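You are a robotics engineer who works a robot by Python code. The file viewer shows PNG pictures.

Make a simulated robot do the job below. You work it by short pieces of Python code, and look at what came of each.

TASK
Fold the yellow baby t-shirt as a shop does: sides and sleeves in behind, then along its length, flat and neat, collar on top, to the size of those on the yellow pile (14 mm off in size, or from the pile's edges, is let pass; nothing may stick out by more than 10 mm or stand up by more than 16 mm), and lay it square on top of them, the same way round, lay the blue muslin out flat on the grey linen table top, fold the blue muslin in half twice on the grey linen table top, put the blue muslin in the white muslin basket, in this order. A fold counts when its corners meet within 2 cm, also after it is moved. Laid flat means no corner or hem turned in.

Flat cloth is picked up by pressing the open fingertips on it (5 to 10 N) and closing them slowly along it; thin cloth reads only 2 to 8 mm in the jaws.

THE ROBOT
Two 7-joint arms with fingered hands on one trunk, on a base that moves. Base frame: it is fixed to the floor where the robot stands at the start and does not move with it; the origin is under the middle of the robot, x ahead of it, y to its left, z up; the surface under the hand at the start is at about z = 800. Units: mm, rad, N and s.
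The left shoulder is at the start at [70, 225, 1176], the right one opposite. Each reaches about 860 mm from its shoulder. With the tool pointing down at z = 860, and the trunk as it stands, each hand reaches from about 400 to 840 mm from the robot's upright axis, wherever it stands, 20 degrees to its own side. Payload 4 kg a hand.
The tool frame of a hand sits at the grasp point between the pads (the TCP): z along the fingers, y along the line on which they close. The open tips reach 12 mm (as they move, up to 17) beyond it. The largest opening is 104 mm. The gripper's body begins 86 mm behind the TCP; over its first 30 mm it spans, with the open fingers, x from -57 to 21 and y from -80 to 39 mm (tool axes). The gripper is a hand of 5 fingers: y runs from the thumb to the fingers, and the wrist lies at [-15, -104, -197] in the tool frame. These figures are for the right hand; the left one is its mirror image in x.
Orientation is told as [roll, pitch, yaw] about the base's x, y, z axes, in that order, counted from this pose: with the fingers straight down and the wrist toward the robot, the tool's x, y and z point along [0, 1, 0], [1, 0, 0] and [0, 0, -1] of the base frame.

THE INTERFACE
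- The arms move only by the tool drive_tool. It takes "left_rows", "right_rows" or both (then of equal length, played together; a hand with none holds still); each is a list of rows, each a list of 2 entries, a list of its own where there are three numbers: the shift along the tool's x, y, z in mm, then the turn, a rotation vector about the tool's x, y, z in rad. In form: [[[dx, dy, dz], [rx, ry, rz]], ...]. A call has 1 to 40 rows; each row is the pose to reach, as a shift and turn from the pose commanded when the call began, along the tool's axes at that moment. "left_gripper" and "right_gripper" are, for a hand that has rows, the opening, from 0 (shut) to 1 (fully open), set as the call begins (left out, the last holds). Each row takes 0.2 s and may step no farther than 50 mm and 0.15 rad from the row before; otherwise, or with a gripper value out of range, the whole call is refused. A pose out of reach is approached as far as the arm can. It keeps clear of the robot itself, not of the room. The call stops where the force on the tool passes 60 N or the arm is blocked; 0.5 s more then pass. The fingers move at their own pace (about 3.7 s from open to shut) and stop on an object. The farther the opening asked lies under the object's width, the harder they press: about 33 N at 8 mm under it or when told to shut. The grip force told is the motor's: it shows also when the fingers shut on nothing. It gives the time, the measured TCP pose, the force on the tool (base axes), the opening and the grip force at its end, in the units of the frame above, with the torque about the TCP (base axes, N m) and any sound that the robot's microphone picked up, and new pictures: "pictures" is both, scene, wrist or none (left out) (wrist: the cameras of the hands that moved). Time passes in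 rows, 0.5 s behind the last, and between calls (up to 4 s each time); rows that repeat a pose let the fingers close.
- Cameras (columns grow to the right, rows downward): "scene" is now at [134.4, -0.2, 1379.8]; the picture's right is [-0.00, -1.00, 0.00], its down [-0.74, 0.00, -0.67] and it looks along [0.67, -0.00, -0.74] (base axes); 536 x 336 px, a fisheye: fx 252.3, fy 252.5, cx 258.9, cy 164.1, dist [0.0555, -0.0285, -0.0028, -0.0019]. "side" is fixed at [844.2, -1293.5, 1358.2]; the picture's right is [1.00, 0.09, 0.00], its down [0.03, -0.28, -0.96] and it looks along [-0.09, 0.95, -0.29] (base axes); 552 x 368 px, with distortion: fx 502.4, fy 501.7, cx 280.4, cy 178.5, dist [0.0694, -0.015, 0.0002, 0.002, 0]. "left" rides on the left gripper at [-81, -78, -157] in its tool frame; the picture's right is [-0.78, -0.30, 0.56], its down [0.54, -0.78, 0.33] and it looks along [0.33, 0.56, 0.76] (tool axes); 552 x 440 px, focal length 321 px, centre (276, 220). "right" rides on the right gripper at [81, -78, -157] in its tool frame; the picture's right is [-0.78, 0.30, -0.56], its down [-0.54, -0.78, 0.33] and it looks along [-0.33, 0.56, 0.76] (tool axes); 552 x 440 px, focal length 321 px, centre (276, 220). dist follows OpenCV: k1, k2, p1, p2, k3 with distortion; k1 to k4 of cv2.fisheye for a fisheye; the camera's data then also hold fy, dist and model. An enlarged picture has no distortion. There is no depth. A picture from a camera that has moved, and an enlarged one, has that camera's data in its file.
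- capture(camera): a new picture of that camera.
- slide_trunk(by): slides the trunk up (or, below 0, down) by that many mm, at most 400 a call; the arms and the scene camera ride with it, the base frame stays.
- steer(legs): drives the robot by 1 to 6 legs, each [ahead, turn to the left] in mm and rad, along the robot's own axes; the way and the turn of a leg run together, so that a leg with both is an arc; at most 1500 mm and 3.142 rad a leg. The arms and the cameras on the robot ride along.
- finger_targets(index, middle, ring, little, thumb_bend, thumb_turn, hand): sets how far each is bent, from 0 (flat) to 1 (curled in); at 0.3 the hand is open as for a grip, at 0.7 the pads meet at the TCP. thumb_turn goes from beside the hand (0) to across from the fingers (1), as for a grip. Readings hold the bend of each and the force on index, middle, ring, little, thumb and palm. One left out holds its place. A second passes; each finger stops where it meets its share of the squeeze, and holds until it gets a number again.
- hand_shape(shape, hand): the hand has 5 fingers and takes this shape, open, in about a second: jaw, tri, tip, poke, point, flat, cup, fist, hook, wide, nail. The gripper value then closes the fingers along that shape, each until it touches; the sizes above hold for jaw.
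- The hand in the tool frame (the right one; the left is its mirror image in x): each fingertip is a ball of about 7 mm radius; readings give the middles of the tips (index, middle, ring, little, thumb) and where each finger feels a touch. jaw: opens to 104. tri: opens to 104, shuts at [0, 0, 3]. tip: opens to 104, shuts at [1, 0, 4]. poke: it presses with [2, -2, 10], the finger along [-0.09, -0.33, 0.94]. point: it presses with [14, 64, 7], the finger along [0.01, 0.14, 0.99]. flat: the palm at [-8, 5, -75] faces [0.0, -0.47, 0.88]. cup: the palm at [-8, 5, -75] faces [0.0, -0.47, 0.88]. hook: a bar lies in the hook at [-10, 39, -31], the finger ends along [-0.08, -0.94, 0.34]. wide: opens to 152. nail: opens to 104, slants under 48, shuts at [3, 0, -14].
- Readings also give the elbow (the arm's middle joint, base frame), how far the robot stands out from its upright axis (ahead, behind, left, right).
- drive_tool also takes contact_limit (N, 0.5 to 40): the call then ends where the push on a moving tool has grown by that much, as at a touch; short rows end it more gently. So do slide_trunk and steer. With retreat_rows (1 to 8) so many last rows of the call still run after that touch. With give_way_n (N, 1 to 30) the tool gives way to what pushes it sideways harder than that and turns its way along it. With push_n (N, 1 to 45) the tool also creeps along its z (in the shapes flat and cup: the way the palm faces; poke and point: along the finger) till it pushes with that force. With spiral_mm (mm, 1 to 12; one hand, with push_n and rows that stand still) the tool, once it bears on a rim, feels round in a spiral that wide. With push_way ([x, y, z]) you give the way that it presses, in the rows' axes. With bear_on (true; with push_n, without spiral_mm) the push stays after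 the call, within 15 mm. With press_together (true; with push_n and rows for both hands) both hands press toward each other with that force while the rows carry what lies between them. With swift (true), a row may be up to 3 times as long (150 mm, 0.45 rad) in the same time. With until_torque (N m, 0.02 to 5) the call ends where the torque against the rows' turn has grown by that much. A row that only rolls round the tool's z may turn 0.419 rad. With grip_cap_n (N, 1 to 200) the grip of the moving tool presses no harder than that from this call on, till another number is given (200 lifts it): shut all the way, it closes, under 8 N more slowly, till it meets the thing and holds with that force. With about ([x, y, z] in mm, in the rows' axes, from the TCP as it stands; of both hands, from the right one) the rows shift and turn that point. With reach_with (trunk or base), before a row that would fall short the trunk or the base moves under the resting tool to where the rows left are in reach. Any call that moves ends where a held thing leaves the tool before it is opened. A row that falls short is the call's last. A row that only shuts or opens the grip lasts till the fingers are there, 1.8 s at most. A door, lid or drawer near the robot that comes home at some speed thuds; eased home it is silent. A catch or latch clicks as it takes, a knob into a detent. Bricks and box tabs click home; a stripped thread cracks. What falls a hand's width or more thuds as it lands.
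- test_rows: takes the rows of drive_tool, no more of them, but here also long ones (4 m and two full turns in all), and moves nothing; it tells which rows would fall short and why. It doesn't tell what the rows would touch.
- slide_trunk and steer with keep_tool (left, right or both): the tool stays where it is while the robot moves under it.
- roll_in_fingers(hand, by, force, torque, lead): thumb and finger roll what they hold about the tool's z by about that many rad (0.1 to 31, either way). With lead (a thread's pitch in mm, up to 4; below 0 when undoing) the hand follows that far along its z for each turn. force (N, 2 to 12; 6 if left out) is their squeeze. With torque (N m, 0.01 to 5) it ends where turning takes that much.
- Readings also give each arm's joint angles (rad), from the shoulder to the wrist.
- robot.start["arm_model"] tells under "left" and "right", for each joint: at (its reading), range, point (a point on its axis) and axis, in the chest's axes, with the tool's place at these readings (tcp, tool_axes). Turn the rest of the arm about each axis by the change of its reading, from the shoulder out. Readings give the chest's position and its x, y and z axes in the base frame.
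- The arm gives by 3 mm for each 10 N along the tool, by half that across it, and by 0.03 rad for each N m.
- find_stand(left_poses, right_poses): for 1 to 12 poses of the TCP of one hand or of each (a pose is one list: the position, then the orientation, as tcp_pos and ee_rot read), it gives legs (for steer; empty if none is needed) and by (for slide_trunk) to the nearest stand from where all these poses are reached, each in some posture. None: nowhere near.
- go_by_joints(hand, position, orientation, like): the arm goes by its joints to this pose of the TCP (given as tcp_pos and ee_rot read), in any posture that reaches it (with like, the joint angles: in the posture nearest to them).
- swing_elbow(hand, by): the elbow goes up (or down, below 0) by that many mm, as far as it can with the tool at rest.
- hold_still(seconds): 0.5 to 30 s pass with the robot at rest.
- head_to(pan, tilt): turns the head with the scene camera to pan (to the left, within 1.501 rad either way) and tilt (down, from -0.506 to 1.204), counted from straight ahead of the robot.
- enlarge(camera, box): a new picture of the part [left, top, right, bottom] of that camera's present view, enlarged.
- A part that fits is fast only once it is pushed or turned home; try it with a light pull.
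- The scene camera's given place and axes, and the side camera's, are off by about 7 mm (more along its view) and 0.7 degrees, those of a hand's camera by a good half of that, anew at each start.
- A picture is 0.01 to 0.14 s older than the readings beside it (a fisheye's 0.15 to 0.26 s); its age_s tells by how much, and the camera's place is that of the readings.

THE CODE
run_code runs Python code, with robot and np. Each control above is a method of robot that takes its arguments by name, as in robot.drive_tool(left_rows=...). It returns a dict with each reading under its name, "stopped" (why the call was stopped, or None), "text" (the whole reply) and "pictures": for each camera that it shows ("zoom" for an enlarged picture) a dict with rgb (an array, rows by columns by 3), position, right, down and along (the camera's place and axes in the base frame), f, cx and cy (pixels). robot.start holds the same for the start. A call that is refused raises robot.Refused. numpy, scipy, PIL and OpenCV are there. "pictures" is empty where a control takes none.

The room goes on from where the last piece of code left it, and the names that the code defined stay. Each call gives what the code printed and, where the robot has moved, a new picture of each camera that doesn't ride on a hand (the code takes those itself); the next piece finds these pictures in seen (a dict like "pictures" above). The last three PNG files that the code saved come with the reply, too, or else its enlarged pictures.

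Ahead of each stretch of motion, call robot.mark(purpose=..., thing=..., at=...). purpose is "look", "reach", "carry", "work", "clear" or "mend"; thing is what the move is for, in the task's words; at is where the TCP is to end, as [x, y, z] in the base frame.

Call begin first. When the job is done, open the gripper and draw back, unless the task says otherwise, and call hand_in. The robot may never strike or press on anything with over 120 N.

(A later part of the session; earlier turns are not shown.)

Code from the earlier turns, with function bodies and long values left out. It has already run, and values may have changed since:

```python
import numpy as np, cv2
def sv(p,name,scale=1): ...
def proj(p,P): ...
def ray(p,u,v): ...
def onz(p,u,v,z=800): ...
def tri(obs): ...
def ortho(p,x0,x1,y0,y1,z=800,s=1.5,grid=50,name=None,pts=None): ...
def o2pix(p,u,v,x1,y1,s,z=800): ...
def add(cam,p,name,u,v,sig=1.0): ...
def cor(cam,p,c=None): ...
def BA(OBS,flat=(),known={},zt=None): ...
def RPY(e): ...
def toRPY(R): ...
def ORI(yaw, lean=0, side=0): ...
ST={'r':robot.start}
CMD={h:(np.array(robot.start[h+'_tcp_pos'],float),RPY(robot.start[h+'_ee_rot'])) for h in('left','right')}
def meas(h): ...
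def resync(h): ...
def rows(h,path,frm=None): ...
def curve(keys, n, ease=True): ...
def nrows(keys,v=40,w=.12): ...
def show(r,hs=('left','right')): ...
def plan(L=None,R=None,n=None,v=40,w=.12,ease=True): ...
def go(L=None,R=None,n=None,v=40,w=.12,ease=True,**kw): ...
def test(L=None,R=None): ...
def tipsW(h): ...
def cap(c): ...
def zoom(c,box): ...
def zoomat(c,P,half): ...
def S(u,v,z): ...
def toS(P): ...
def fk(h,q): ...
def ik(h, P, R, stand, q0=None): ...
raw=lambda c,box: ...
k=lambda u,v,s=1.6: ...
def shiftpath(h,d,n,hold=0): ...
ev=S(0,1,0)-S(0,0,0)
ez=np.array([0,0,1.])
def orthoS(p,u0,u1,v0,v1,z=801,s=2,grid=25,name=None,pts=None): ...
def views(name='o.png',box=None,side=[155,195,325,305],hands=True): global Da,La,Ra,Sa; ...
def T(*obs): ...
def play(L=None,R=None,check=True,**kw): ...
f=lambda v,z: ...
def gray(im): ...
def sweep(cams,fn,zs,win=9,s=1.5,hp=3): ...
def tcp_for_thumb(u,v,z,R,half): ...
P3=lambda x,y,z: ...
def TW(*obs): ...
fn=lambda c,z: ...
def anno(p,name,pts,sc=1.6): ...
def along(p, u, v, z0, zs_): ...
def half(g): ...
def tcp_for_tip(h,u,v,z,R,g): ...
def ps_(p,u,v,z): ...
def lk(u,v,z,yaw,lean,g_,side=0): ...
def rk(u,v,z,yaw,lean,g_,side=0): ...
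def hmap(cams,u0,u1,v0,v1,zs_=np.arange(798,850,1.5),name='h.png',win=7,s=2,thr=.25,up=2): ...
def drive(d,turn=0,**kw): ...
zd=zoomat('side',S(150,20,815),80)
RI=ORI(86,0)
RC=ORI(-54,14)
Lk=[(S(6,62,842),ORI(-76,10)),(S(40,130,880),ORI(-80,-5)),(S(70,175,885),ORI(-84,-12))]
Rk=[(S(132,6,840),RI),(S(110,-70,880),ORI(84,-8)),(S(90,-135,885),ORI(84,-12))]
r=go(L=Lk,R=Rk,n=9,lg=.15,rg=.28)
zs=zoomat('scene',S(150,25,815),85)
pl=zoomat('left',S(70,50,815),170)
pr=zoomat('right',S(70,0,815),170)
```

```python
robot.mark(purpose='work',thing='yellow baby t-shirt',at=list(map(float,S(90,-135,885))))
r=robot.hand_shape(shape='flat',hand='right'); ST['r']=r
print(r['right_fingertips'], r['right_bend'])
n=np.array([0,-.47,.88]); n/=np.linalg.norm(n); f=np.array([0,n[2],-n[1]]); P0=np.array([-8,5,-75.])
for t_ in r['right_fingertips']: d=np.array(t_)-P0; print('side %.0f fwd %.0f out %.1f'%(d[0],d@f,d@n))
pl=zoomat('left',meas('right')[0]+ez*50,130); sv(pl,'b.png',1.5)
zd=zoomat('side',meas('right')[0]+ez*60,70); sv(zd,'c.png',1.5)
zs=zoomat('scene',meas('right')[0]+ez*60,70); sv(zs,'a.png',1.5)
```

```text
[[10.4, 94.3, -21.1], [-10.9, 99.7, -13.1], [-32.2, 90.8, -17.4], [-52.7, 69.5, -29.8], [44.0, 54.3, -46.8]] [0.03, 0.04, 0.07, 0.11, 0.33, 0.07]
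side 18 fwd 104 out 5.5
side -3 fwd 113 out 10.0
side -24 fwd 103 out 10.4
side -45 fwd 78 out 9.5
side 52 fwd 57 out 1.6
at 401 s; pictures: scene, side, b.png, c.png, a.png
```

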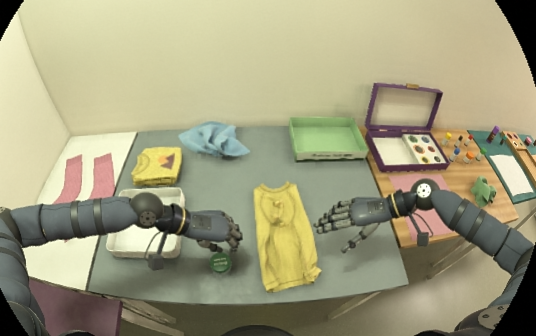

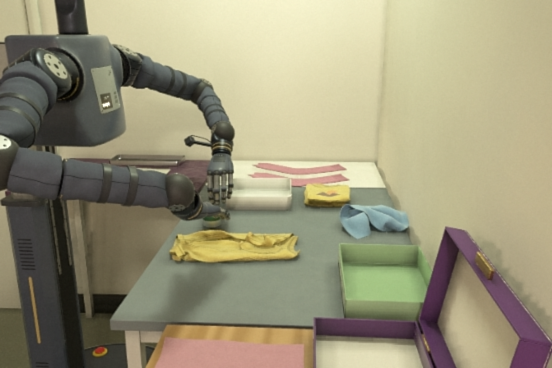

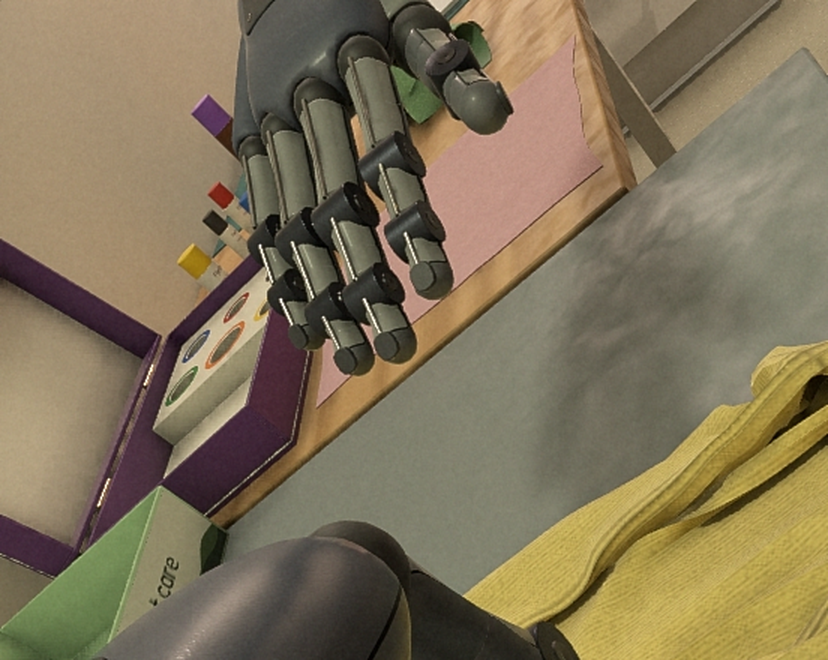

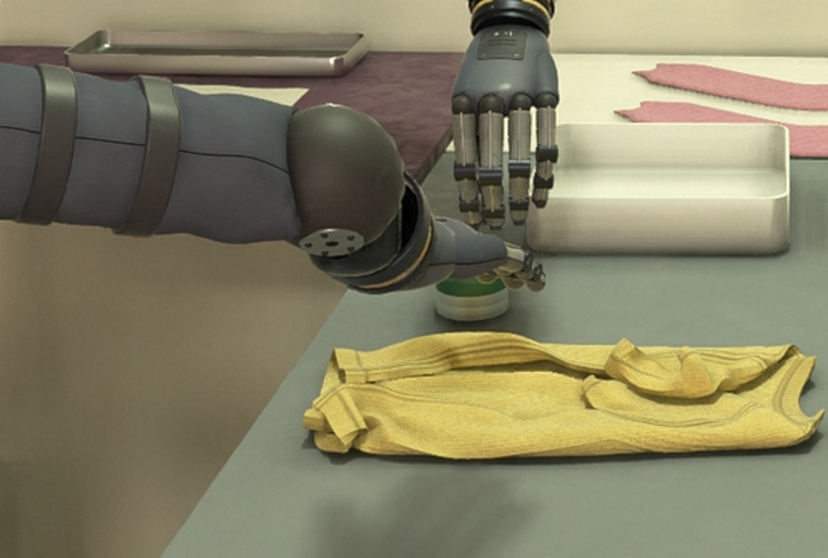

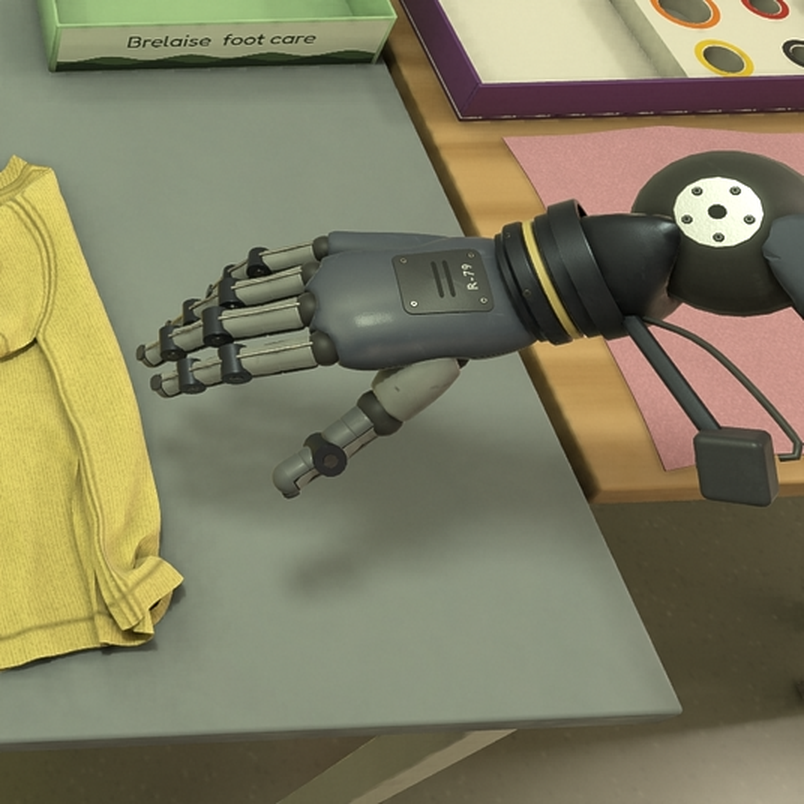

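```python
FT={'right':np.array([-10.9,99.7,-13.1]),'left':np.array([10.9,99.7,-13.1])}
def fk_(h,u,v,z,yaw,lean,side=0): R=ORI(yaw,lean,side); return (S(u,v,z)-R@FT[h],R)
CMD['right']=meas('right')
Rk=[fk_('right',108,-64,850,82,-24),fk_('right',108,-59,828,82,-27),fk_('right',108,-47,813,82,-27)]
robot.mark(purpose='work',thing='yellow baby t-shirt',at=list(map(float,Rk[-1][0])))
r=go(R=Rk,n=9)
r=play(R=shiftpath('right',[0,0,0],4),push_n=10)
print([ (np.round(toS(p),0),round(p[2],1)) for p in tipsW('right')])
pl=zoomat('left',S(110,-40,815),130); sv(pl,'b.png',1.5)
zs=zoomat('scene',S(150,25,815),85); orthoS(zs,-50,360,-160,160,z=808,s=2.4,name='a.png')
```

```text
t 403.9 stopped None
  right [544.5, -227.7, 756.2] [ 0.   -0.47  1.43] F [0.0, -1.4, -1.0] w 95.9 g 0.0 ff [0.0, 0.1, 0.1, 0.0, 0.1, 0.0]
t 405.2 stopped None
  right [544.9, -227.5, 741.0] [-0.   -0.48  1.43] F [-0.3, -0.5, 5.1] w 0.0 g 0.0 ff [0.0, 0.0, 0.1, 0.1, 0.9, 0.0]
[(array([ 86., -51.]), np.float64(809.4)), (array([110., -44.]), np.float64(809.7)), (array([128., -57.]), np.float64(809.9)), (array([145., -88.]), np.float64(808.7)), (array([ 48., -92.]), np.float64(809.1))]
at 405 s; pictures: scene, side, b.png, a.png
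```

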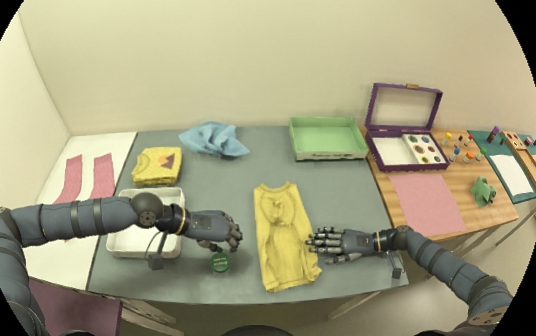

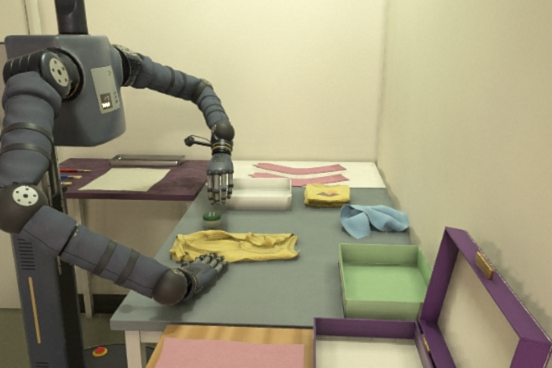

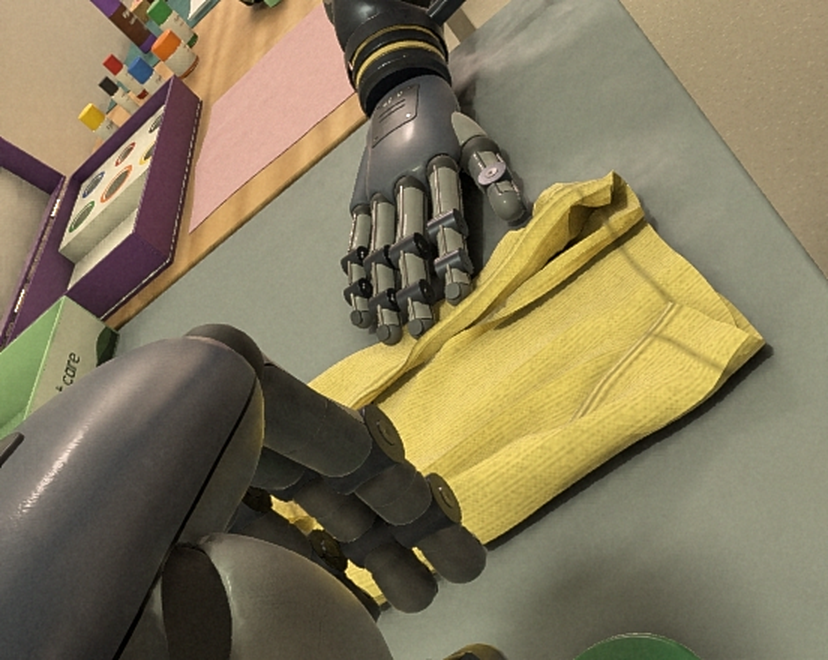

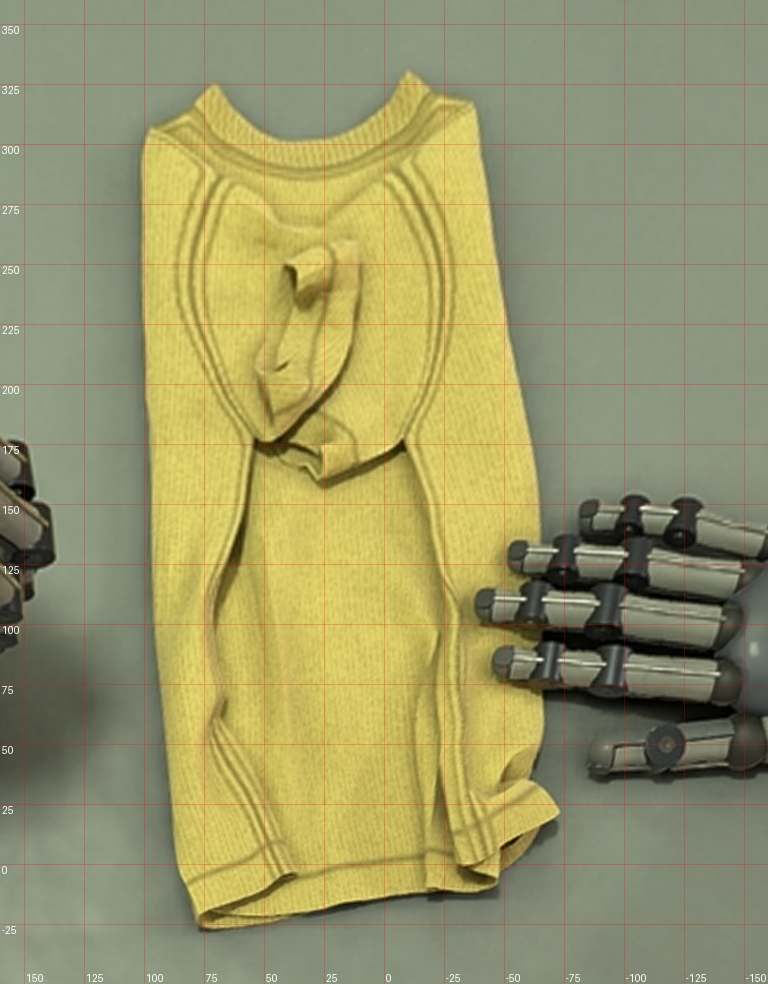

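```python
def ftip(h): return tipsW(h)[1]
r=go(R=[fk_('right',108,-46,822,82,-27)],n=2)
print(np.round(toS(ftip('right')),0),ftip('right')[2], r['right_bend'])
r=go(R=[fk_('right',108,-20,819,82,-27),fk_('right',108,-8,816,82,-27),fk_('right',108,-6,809,82,-27)],n=7)
print([ (np.round(toS(p),0),round(p[2],1)) for p in tipsW('right')])
pl=zoomat('left',S(110,-30,815),130); sv(pl,'b.png',1.5)
zs=zoomat('scene',S(150,25,815),85); orthoS(zs,-50,360,-160,160,z=808,s=2.4,name='a.png')
```

```text
t 406.3 stopped None
  right [543.7, -226.8, 763.5] [-0.   -0.46  1.44] F [0.7, -1.9, -1.2] w 95.9 g 0.1 ff [0.1, 0.1, 0.1, 0.1, 0.1, 0.1]
[108. -42.] 827.5868965900224 [0.01, 0.01, 0.0, 0.01, 0.32, 0.0]
t 408.1 stopped None
  right [541.4, -186.7, 750.4] [-0.   -0.46  1.44] F [-1.5, -1.4, 0.6] w 95.9 g 0.1 ff [0.0, 0.1, 0.0, 0.0, 0.2, 0.0]
[(array([ 83., -11.]), np.float64(815.3)), (array([106.,  -4.]), np.float64(815.7)), (array([128., -16.]), np.float64(815.9)), (array([143., -46.]), np.float64(817.2)), (array([ 47., -51.]), np.float64(817.0))]
at 408 s; pictures: scene, side, b.png, a.png
```

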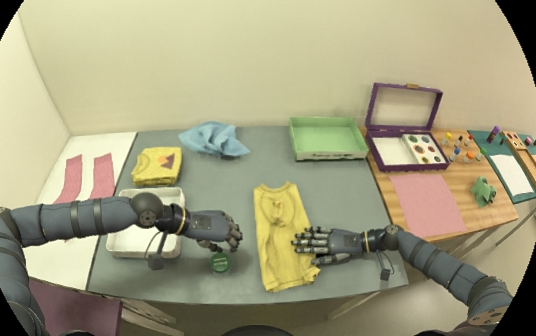

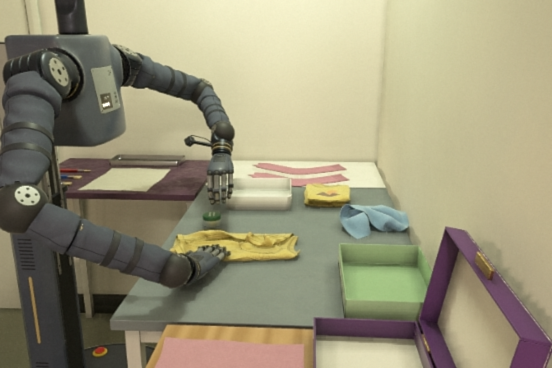

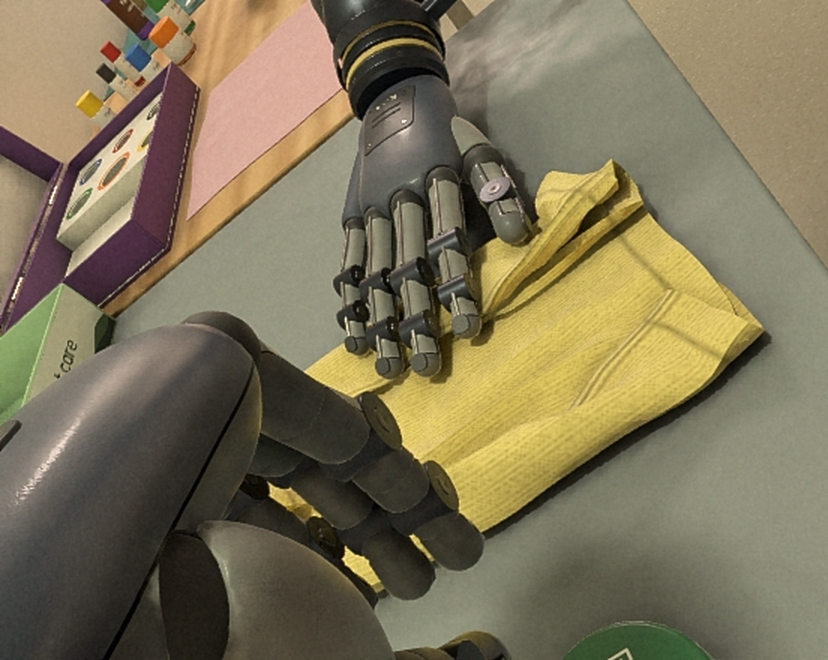

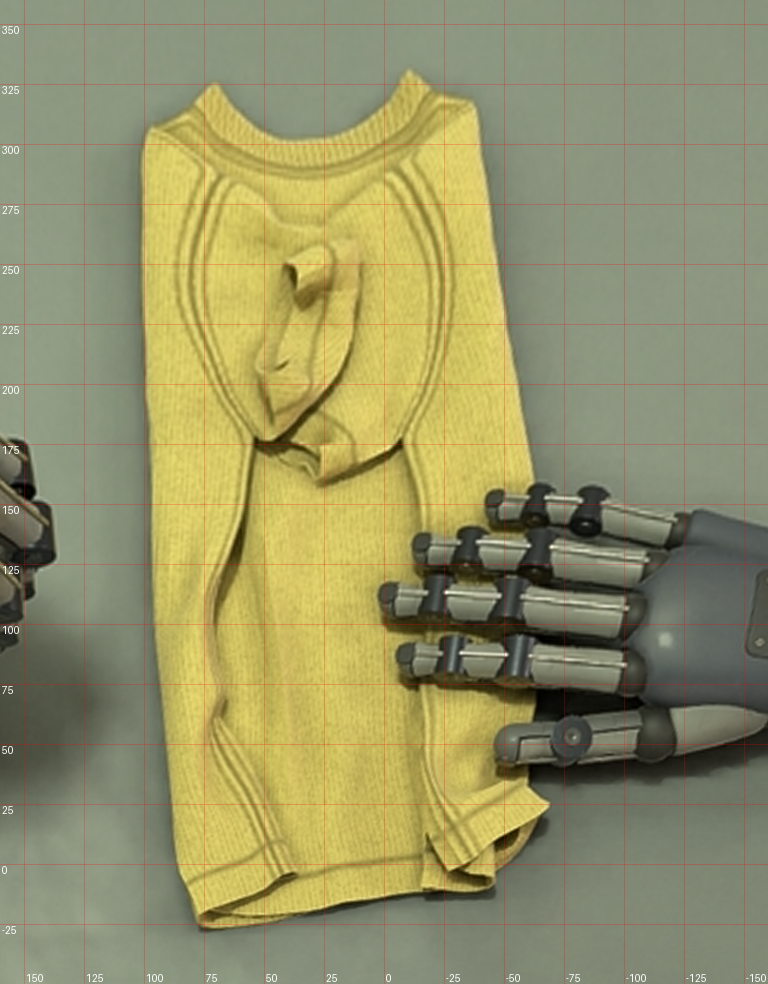

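```python
print(ST['r']['right_fingertips'])
FT['right']=np.array(ST['r']['right_fingertips'][1]); FT['left']=FT['right']*np.array([-1,1,1])
r=play(R=shiftpath('right',[0,0,-4],2,2),push_n=12)
print([ (np.round(toS(p),0),round(p[2],1)) for p in tipsW('right')])
Rk=[fk_('right',104,-8,835,82,-27),fk_('right',40,-62,848,86,-26),fk_('right',16,-66,836,90,-26),fk_('right',14,-30,826,90,-27),fk_('right',12,-4,816,90,-27),fk_('right',12,-2,812,90,-27)]
r=go(R=Rk,n=15)
r=play(R=shiftpath('right',[0,0,0],3),push_n=12)
print([ (np.round(toS(p),0),round(p[2],1)) for p in tipsW('right')])
Rk=[fk_('right',14,-2,838,90,-27),fk_('right',150,-60,850,86,-26),fk_('right',205,-40,850,86,-26)]
r=go(R=Rk,n=9)
pl=zoomat('left',S(60,-20,815),130); sv(pl,'b.png',1.5)
zs=zoomat('scene',S(150,25,815),85); orthoS(zs,-50,360,-160,160,z=808,s=2.4,name='a.png')
zd=zoomat('side',S(100,0,815),65); sv(zd,'c.png',1.6)
```

```text
[[11.4, 95.5, -25.1], [-10.2, 105.5, -20.5], [-33.6, 98.1, -24.2], [-53.4, 74.5, -37.3], [39.8, 55.6, -46.9]]
t 409.5 stopped None
  right [542.6, -185.8, 740.8] [-0.   -0.48  1.44] F [-2.7, -2.3, 12.1] w 0.0 g 0.0 ff [0.0, 0.1, 0.0, 0.0, 0.8, 0.0]
[(array([ 84., -10.]), np.float64(808.9)), (array([109.,  -3.]), np.float64(807.8)), (array([128., -17.]), np.float64(809.3)), (array([146., -45.]), np.float64(808.6)), (array([ 49., -51.]), np.float64(809.0))]
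t 413.7 stopped None
  right [457.3, -192.0, 745.2] [ 0.   -0.46  1.57] F [0.6, -1.9, 2.2] w 95.9 g 0.0 ff [0.0, 0.1, 0.1, 0.1, 0.0, 0.1]
t 414.9 stopped None
  right [457.5, -190.7, 741.9] [-0.   -0.48  1.57] F [0.2, -1.5, 7.8] w 95.9 g 0.0 ff [0.0, 0.1, 0.1, 0.0, 0.1, 0.0]
[(array([-11., -14.]), np.float64(808.1)), (array([12., -2.]), np.float64(810.2)), (array([ 33., -13.]), np.float64(810.7)), (array([ 54., -38.]), np.float64(808.9)), (array([-41., -58.]), np.float64(809.9))]
t 417.2 stopped None
  right [646.3, -222.4, 782.3] [ 0.01 -0.43  1.5 ] F [-1.0, -0.5, 0.8] w 95.9 g 0.0 ff [0.0, 0.0, 0.0, 0.1, 0.0, 0.0]
at 417 s; pictures: scene, side, b.png, a.png, c.png
```

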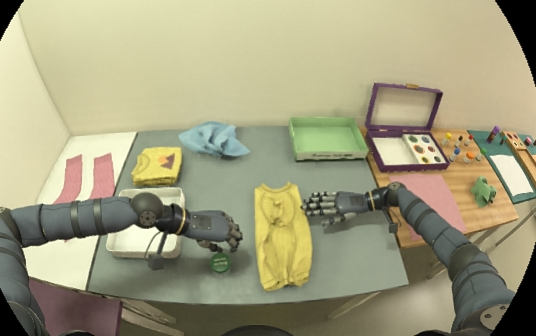

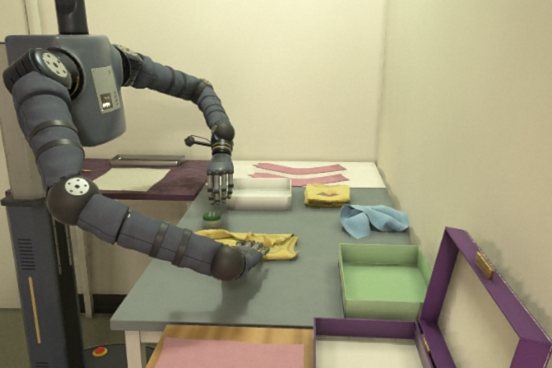

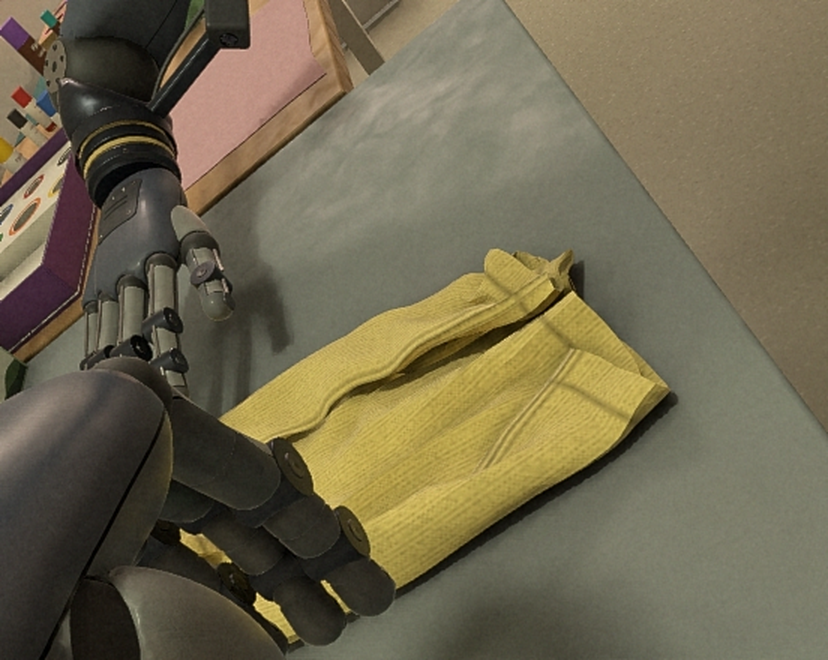

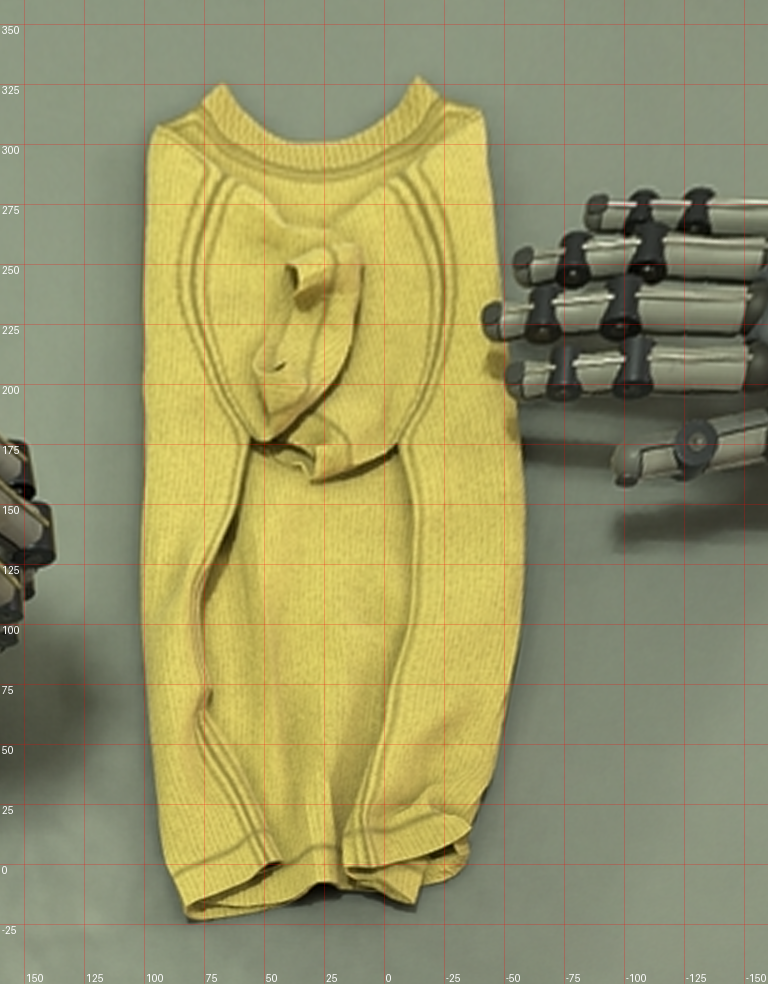

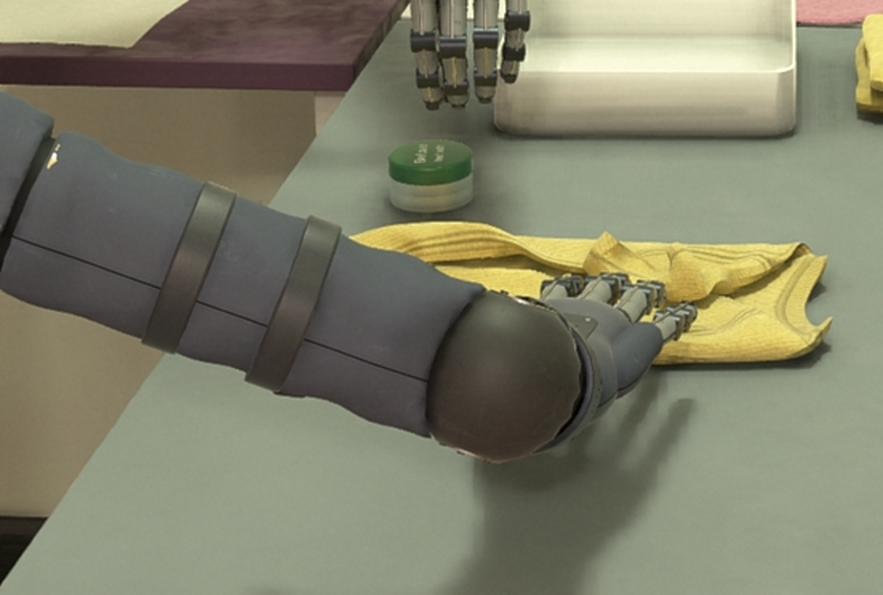

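```python
RC=ORI(-87,4)
Rk=[fk_('right',212,60,850,88,-26),fk_('right',214,104,838,88,-27),fk_('right',214,106,813,88,-27)]
Lk=[(S(84,150,860),RC),(S(86,128,832),RC)]
robot.mark(purpose='work',thing='yellow baby t-shirt',at=list(map(float,Rk[-1][0])))
r=go(L=Lk,R=Rk,n=10,lg=.04)
r=play(R=shiftpath('right',[0,0,0],4),push_n=14)
print([ (np.round(toS(p),0),round(p[2],1)) for p in tipsW('right')])
r=go(L=[(S(86,95,829),RC),(S(86,68,822),RC),(S(86,58,818),RC)],n=8)
pl=cap('left'); sv(pl,'b.png',1.5)
zs=zoomat('scene',S(150,25,815),85); orthoS(zs,-50,360,-160,160,z=808,s=2.4,name='a.png')
pr=cap('right'); sv(pr,'c.png',1.5)
```

```text
t 419.9 stopped None
  left [537.1, 28.0, 830.9] [-0.    0.08 -1.52] F [0.6, -0.1, 1.3] w 3.5 g 0.1 ff [0.0, 0.0, 0.0, 0.0, 0.0, 0.0]
  right [653.9, -76.0, 743.9] [ 0.01 -0.46  1.53] F [-0.9, -2.7, 7.4] w 0.0 g 0.0 ff [0.1, 0.0, 0.0, 0.0, 0.0, 0.1]
t 421.5 stopped None
  right [654.3, -75.4, 742.9] [ 0.   -0.47  1.53] F [-2.3, -2.1, 14.1] w 0.0 g 0.1 ff [0.1, 0.1, 0.0, 0.0, 0.0, 0.0]
[(array([192.,  98.]), np.float64(809.2)), (array([216., 106.]), np.float64(807.5)), (array([237.,  95.]), np.float64(808.9)), (array([257.,  68.]), np.float64(810.2)), (array([160.,  54.]), np.float64(810.8))]
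t 423.6 stopped None
  left [539.1, -42.0, 817.9] [-0.    0.08 -1.52] F [1.4, 2.1, 2.2] w 3.8 g 0.0 ff [0.0, 0.0, 0.0, 0.1, 0.0, 0.0]
at 426 s; pictures: scene, side, b.png, a.png, c.png
```

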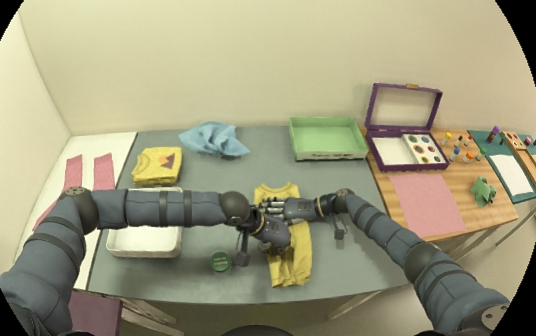

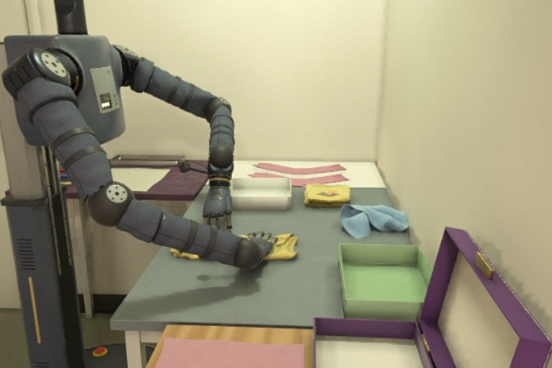

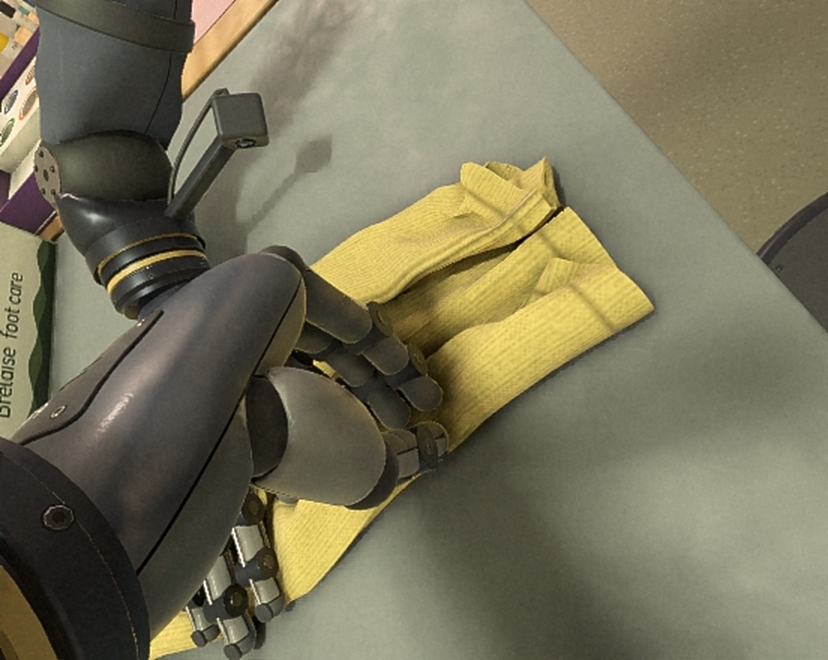

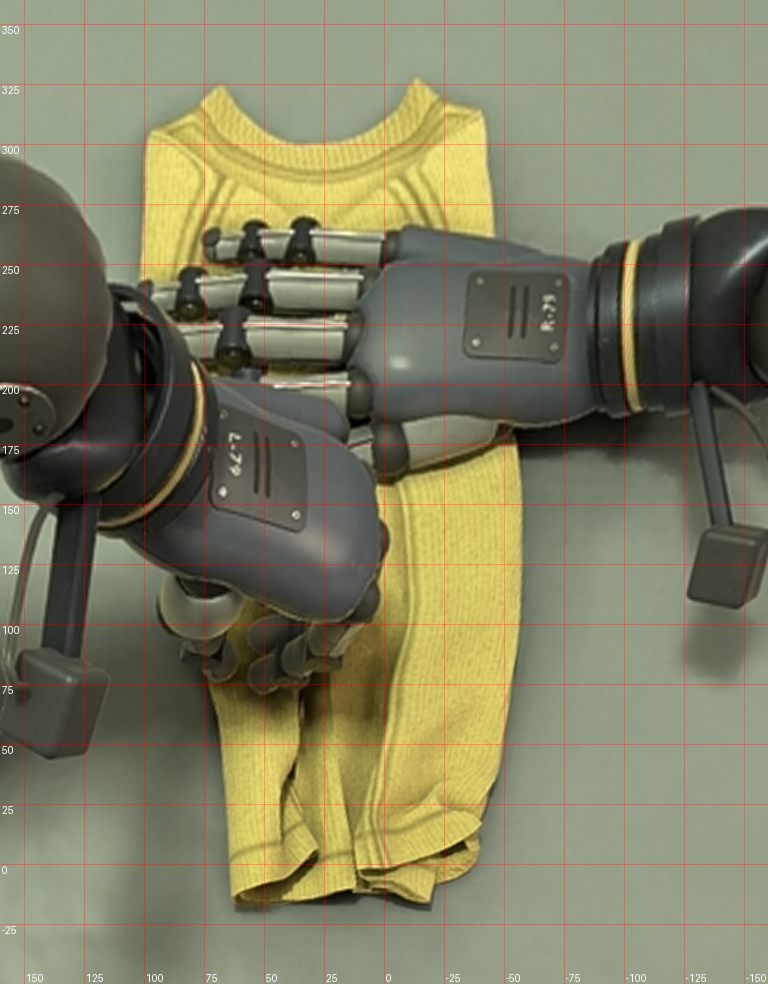

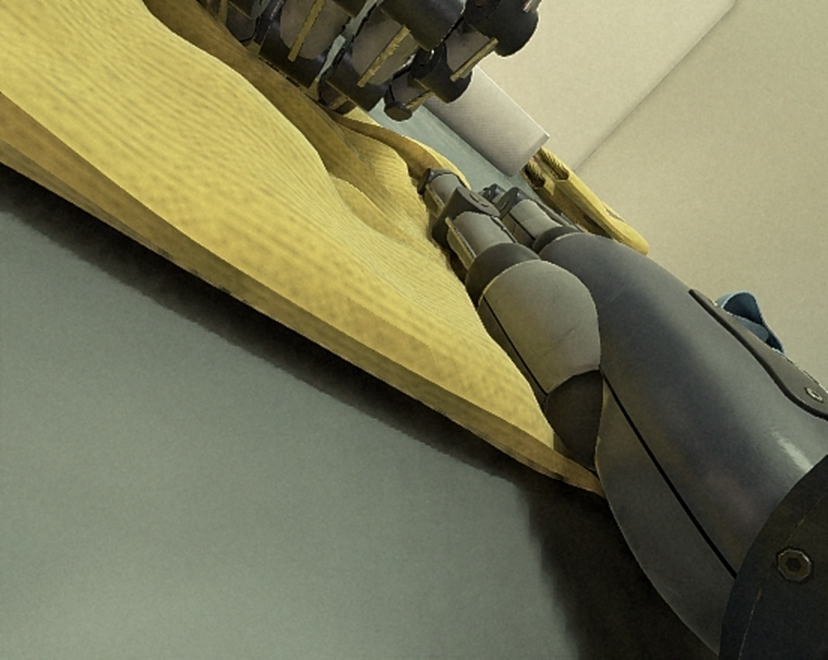

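```python
RC=ORI(-87,3)
Rk=[fk_('right',214,100,838,88,-27),fk_('right',190,-10,850,88,-26),fk_('right',60,-25,848,88,-26),fk_('right',42,-10,835,88,-27),fk_('right',42,-10,814,88,-27)]
Lk=[(S(86,64,845),RC),(S(60,95,862),RC),(S(30,80,860),RC),(S(26,58,842),RC),(S(26,56,813.5),RC)]
robot.mark(purpose='mend',thing='yellow baby t-shirt',at=list(map(float,S(26,84,813))))
r=go(L=Lk,R=Rk,n=17,lg=.08)
print([ (np.round(toS(p),0),round(p[2],1)) for p in tipsW('right')])
r=play(R=shiftpath('right',[0,0,-3],1,1))
r=go(L=[(S(26,82,813),RC)],R=[(CMD['right'][0]-ev*10,CMD['right'][1])],n=6)
pl=cap('left'); sv(pl,'b.png',1.5)
zs=zoomat('scene',S(150,25,815),85); orthoS(zs,-50,360,-160,160,z=808,s=2.4,name='a.png')
```

```text
t 429.8 stopped None
  left [479.8, -47.5, 815.3] [-0.    0.06 -1.52] F [0.8, 0.8, 8.6] w 8.4 g 0.1 ff [0.1, 0.0, 0.0, 0.0, 0.0, 0.1]
  right [484.4, -198.7, 748.2] [ 0.   -0.45  1.54] F [0.1, -0.4, 0.8] w 0.0 g 0.0 ff [0.0, 0.0, 0.0, 0.1, 0.0, 0.1]
[(array([ 18., -20.]), np.float64(813.0)), (array([ 42., -11.]), np.float64(812.5)), (array([ 63., -21.]), np.float64(812.0)), (array([ 83., -50.]), np.float64(814.1)), (array([-14., -63.]), np.float64(815.6))]
t 430.8 stopped None
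  right [484.1, -198.7, 746.3] [ 0.   -0.46  1.54] F [0.0, -0.7, 2.4] w 95.9 g 0.1 ff [0.0, 0.0, 0.0, 0.0, 0.1, 0.0]
t 432.5 stopped None
  left [479.1, -23.0, 816.0] [ 0.    0.05 -1.52] F [1.5, -3.7, 8.2] w 8.4 g 0.0 ff [0.0, 0.0, 0.0, 0.1, 0.0, 0.0]
  right [484.5, -208.5, 745.8] [ 0.   -0.45  1.54] F [-1.6, 0.1, 2.6] w 95.9 g 0.1 ff [0.0, 0.0, 0.1, 0.1, 0.0, 0.0]
at 433 s; pictures: scene, side, b.png, a.png
```

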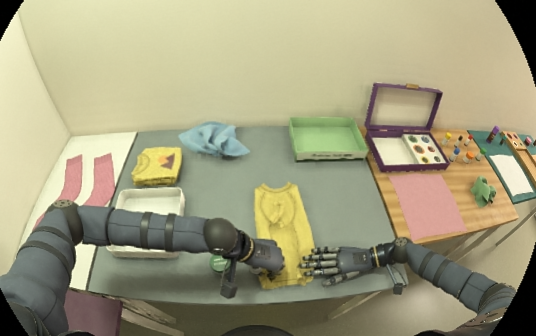

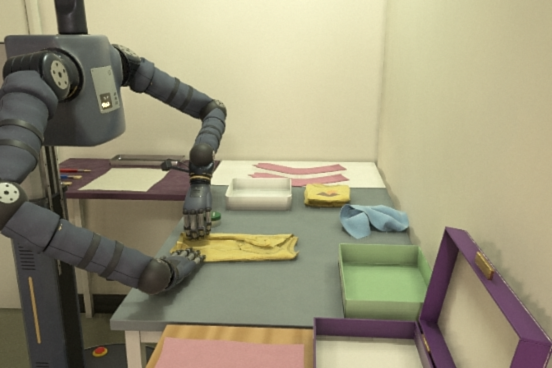

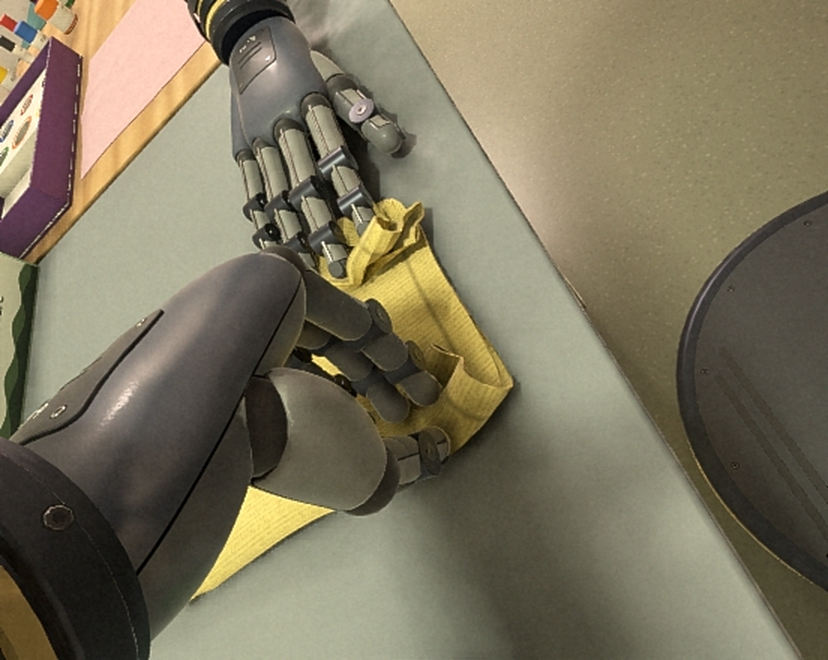

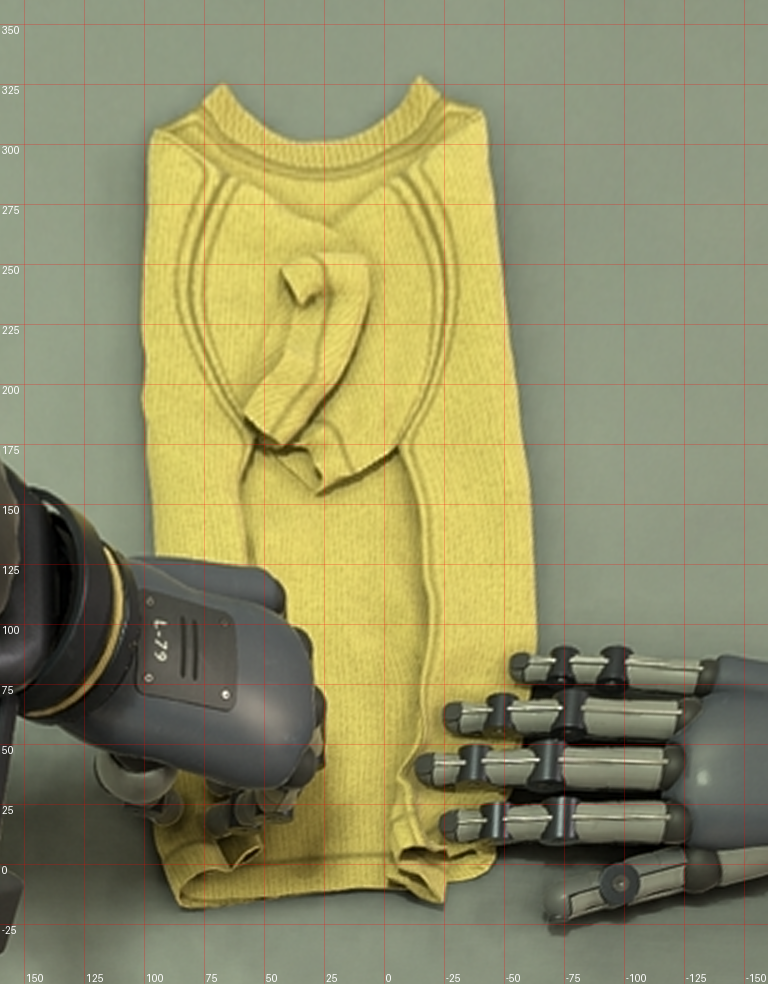

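```python
Lk=[(S(26,84,845),RC),(S(10,170,885),ORI(-70,-8)),(S(-30,230,890),ORI(-50,-18))]
Rk=[fk_('right',42,-20,840,88,-27),fk_('right',90,10,850,88,-27),fk_('right',118,60,846,88,-27)]
robot.mark(purpose='work',thing='yellow baby t-shirt',at=list(map(float,fk_('right',120,104,811,88,-27)[0])))
r=go(L=Lk,R=Rk,n=10,lg=.25)
zs=zoomat('scene',S(150,25,815),85); orthoS(zs,-50,360,-160,160,z=808,s=2.4,name='a.png')
pl=cap('left'); sv(pl,'b.png',1.5)
```

```text
t 435.2 stopped None
  left [419.1, 125.7, 891.1] [ 0.   -0.31 -0.87] F [-0.4, -0.5, 1.3] w 25.9 g 0.0 ff [0.1, 0.0, 0.0, 0.1, 0.0, 0.1]
  right [558.1, -125.5, 777.5] [ 0.   -0.45  1.54] F [-0.1, -1.5, 0.5] w 0.0 g 0.0 ff [0.0, 0.0, 0.1, 0.1, 0.1, 0.0]
at 435 s; pictures: scene, side, a.png, b.png
```

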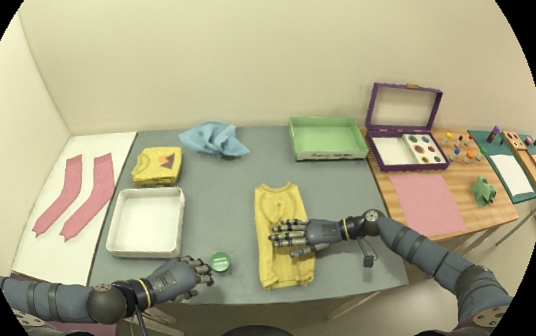

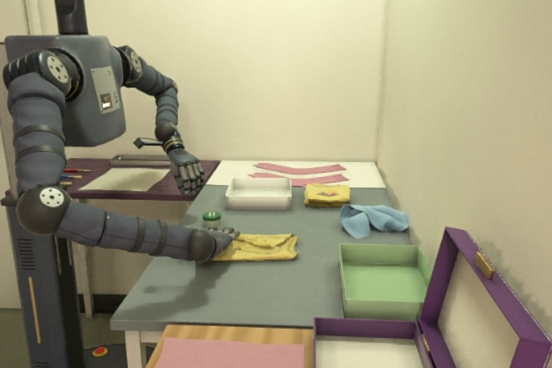

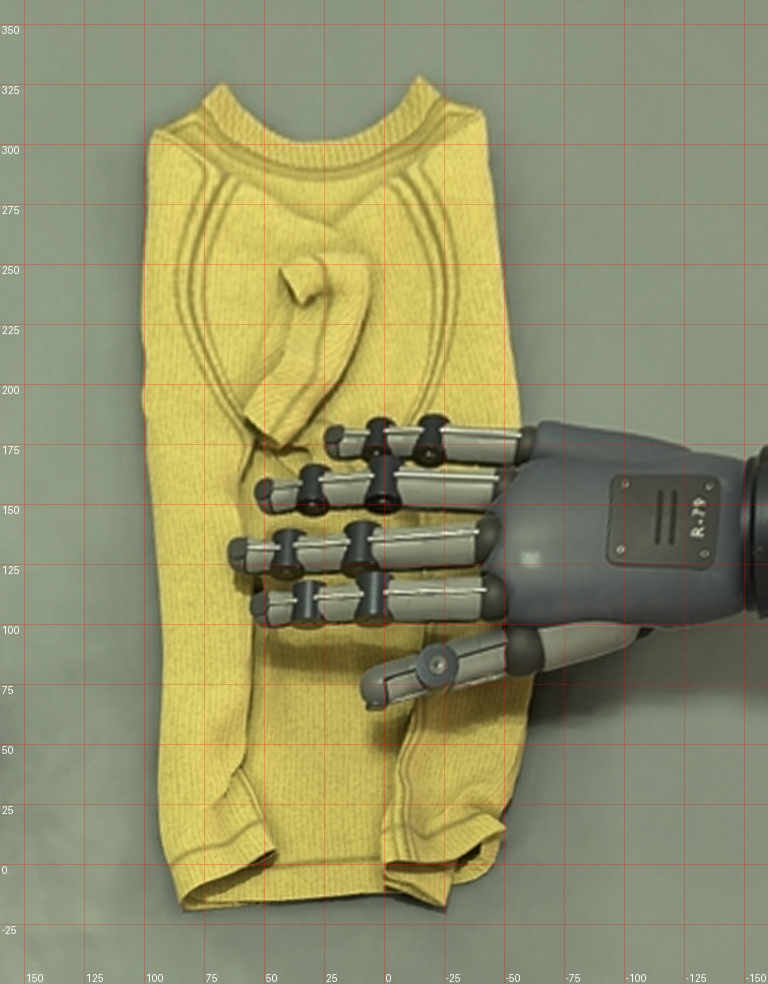

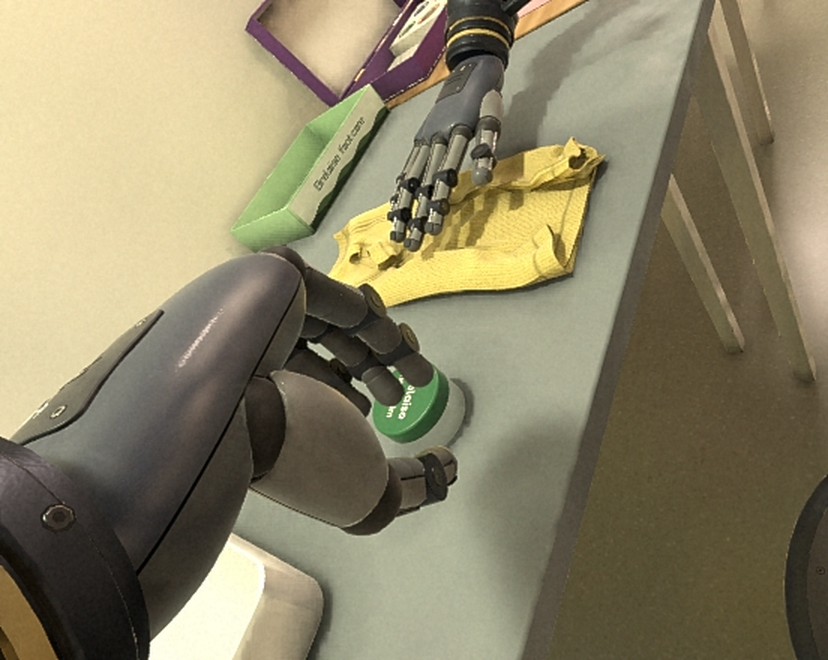

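```python
def fpress(h,u,v,yaw=88,lean=-27,f=12,via=(),z=813,zh=838):
    K=list(via)+[fk_(h,u,v,zh,yaw,lean),fk_(h,u,v,z,yaw,lean)]
    a='R' if h=='right' else 'L'
    r=go(**{a:K},v=35); r=play(**{a:shiftpath(h,[0,0,0],3)},push_n=f); return r
r=fpress('right',32,102,via=[fk_('right',60,92,848,88,-27)])
r=fpress('right',112,103,via=[fk_('right',32,102,838,88,-27),fk_('right',72,102,846,88,-27)])
zs=zoomat('scene',S(150,25,815),85); orthoS(zs,-50,360,-160,160,z=808,s=2.4,name='a.png')
print([ (np.round(toS(p),0),round(p[2],1)) for p in tipsW('right')])
```

```text
t 436.7 stopped None
  right [470.0, -87.1, 745.6] [ 0.   -0.45  1.54] F [-0.5, -0.9, 2.4] w 0.0 g 0.0 ff [0.1, 0.0, 0.0, 0.0, 0.0, 0.0]
t 437.8 stopped None
  right [471.2, -85.9, 744.7] [ 0.   -0.46  1.54] F [-1.3, -1.7, 10.9] w 0.0 g 0.0 ff [0.1, 0.0, 0.0, 0.1, 0.0, 0.1]
t 440.0 stopped None
  right [550.8, -82.9, 744.5] [ 0.   -0.46  1.53] F [-0.1, -2.4, 2.2] w 0.0 g 0.1 ff [0.0, 0.0, 0.1, 0.0, 0.0, 0.1]
t 441.3 stopped None
  right [551.5, -82.9, 743.1] [ 0.   -0.46  1.54] F [-0.7, -3.5, 13.3] w 0.0 g 0.0 ff [0.0, 0.0, 0.1, 0.0, 0.1, 0.0]
[(array([89., 94.]), np.float64(808.5)), (array([113., 103.]), np.float64(806.4)), (array([132.,  92.]), np.float64(808.9)), (array([154.,  64.]), np.float64(809.7)), (array([58., 50.]), np.float64(811.4))]
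at 442 s; pictures: scene, side, a.png
```

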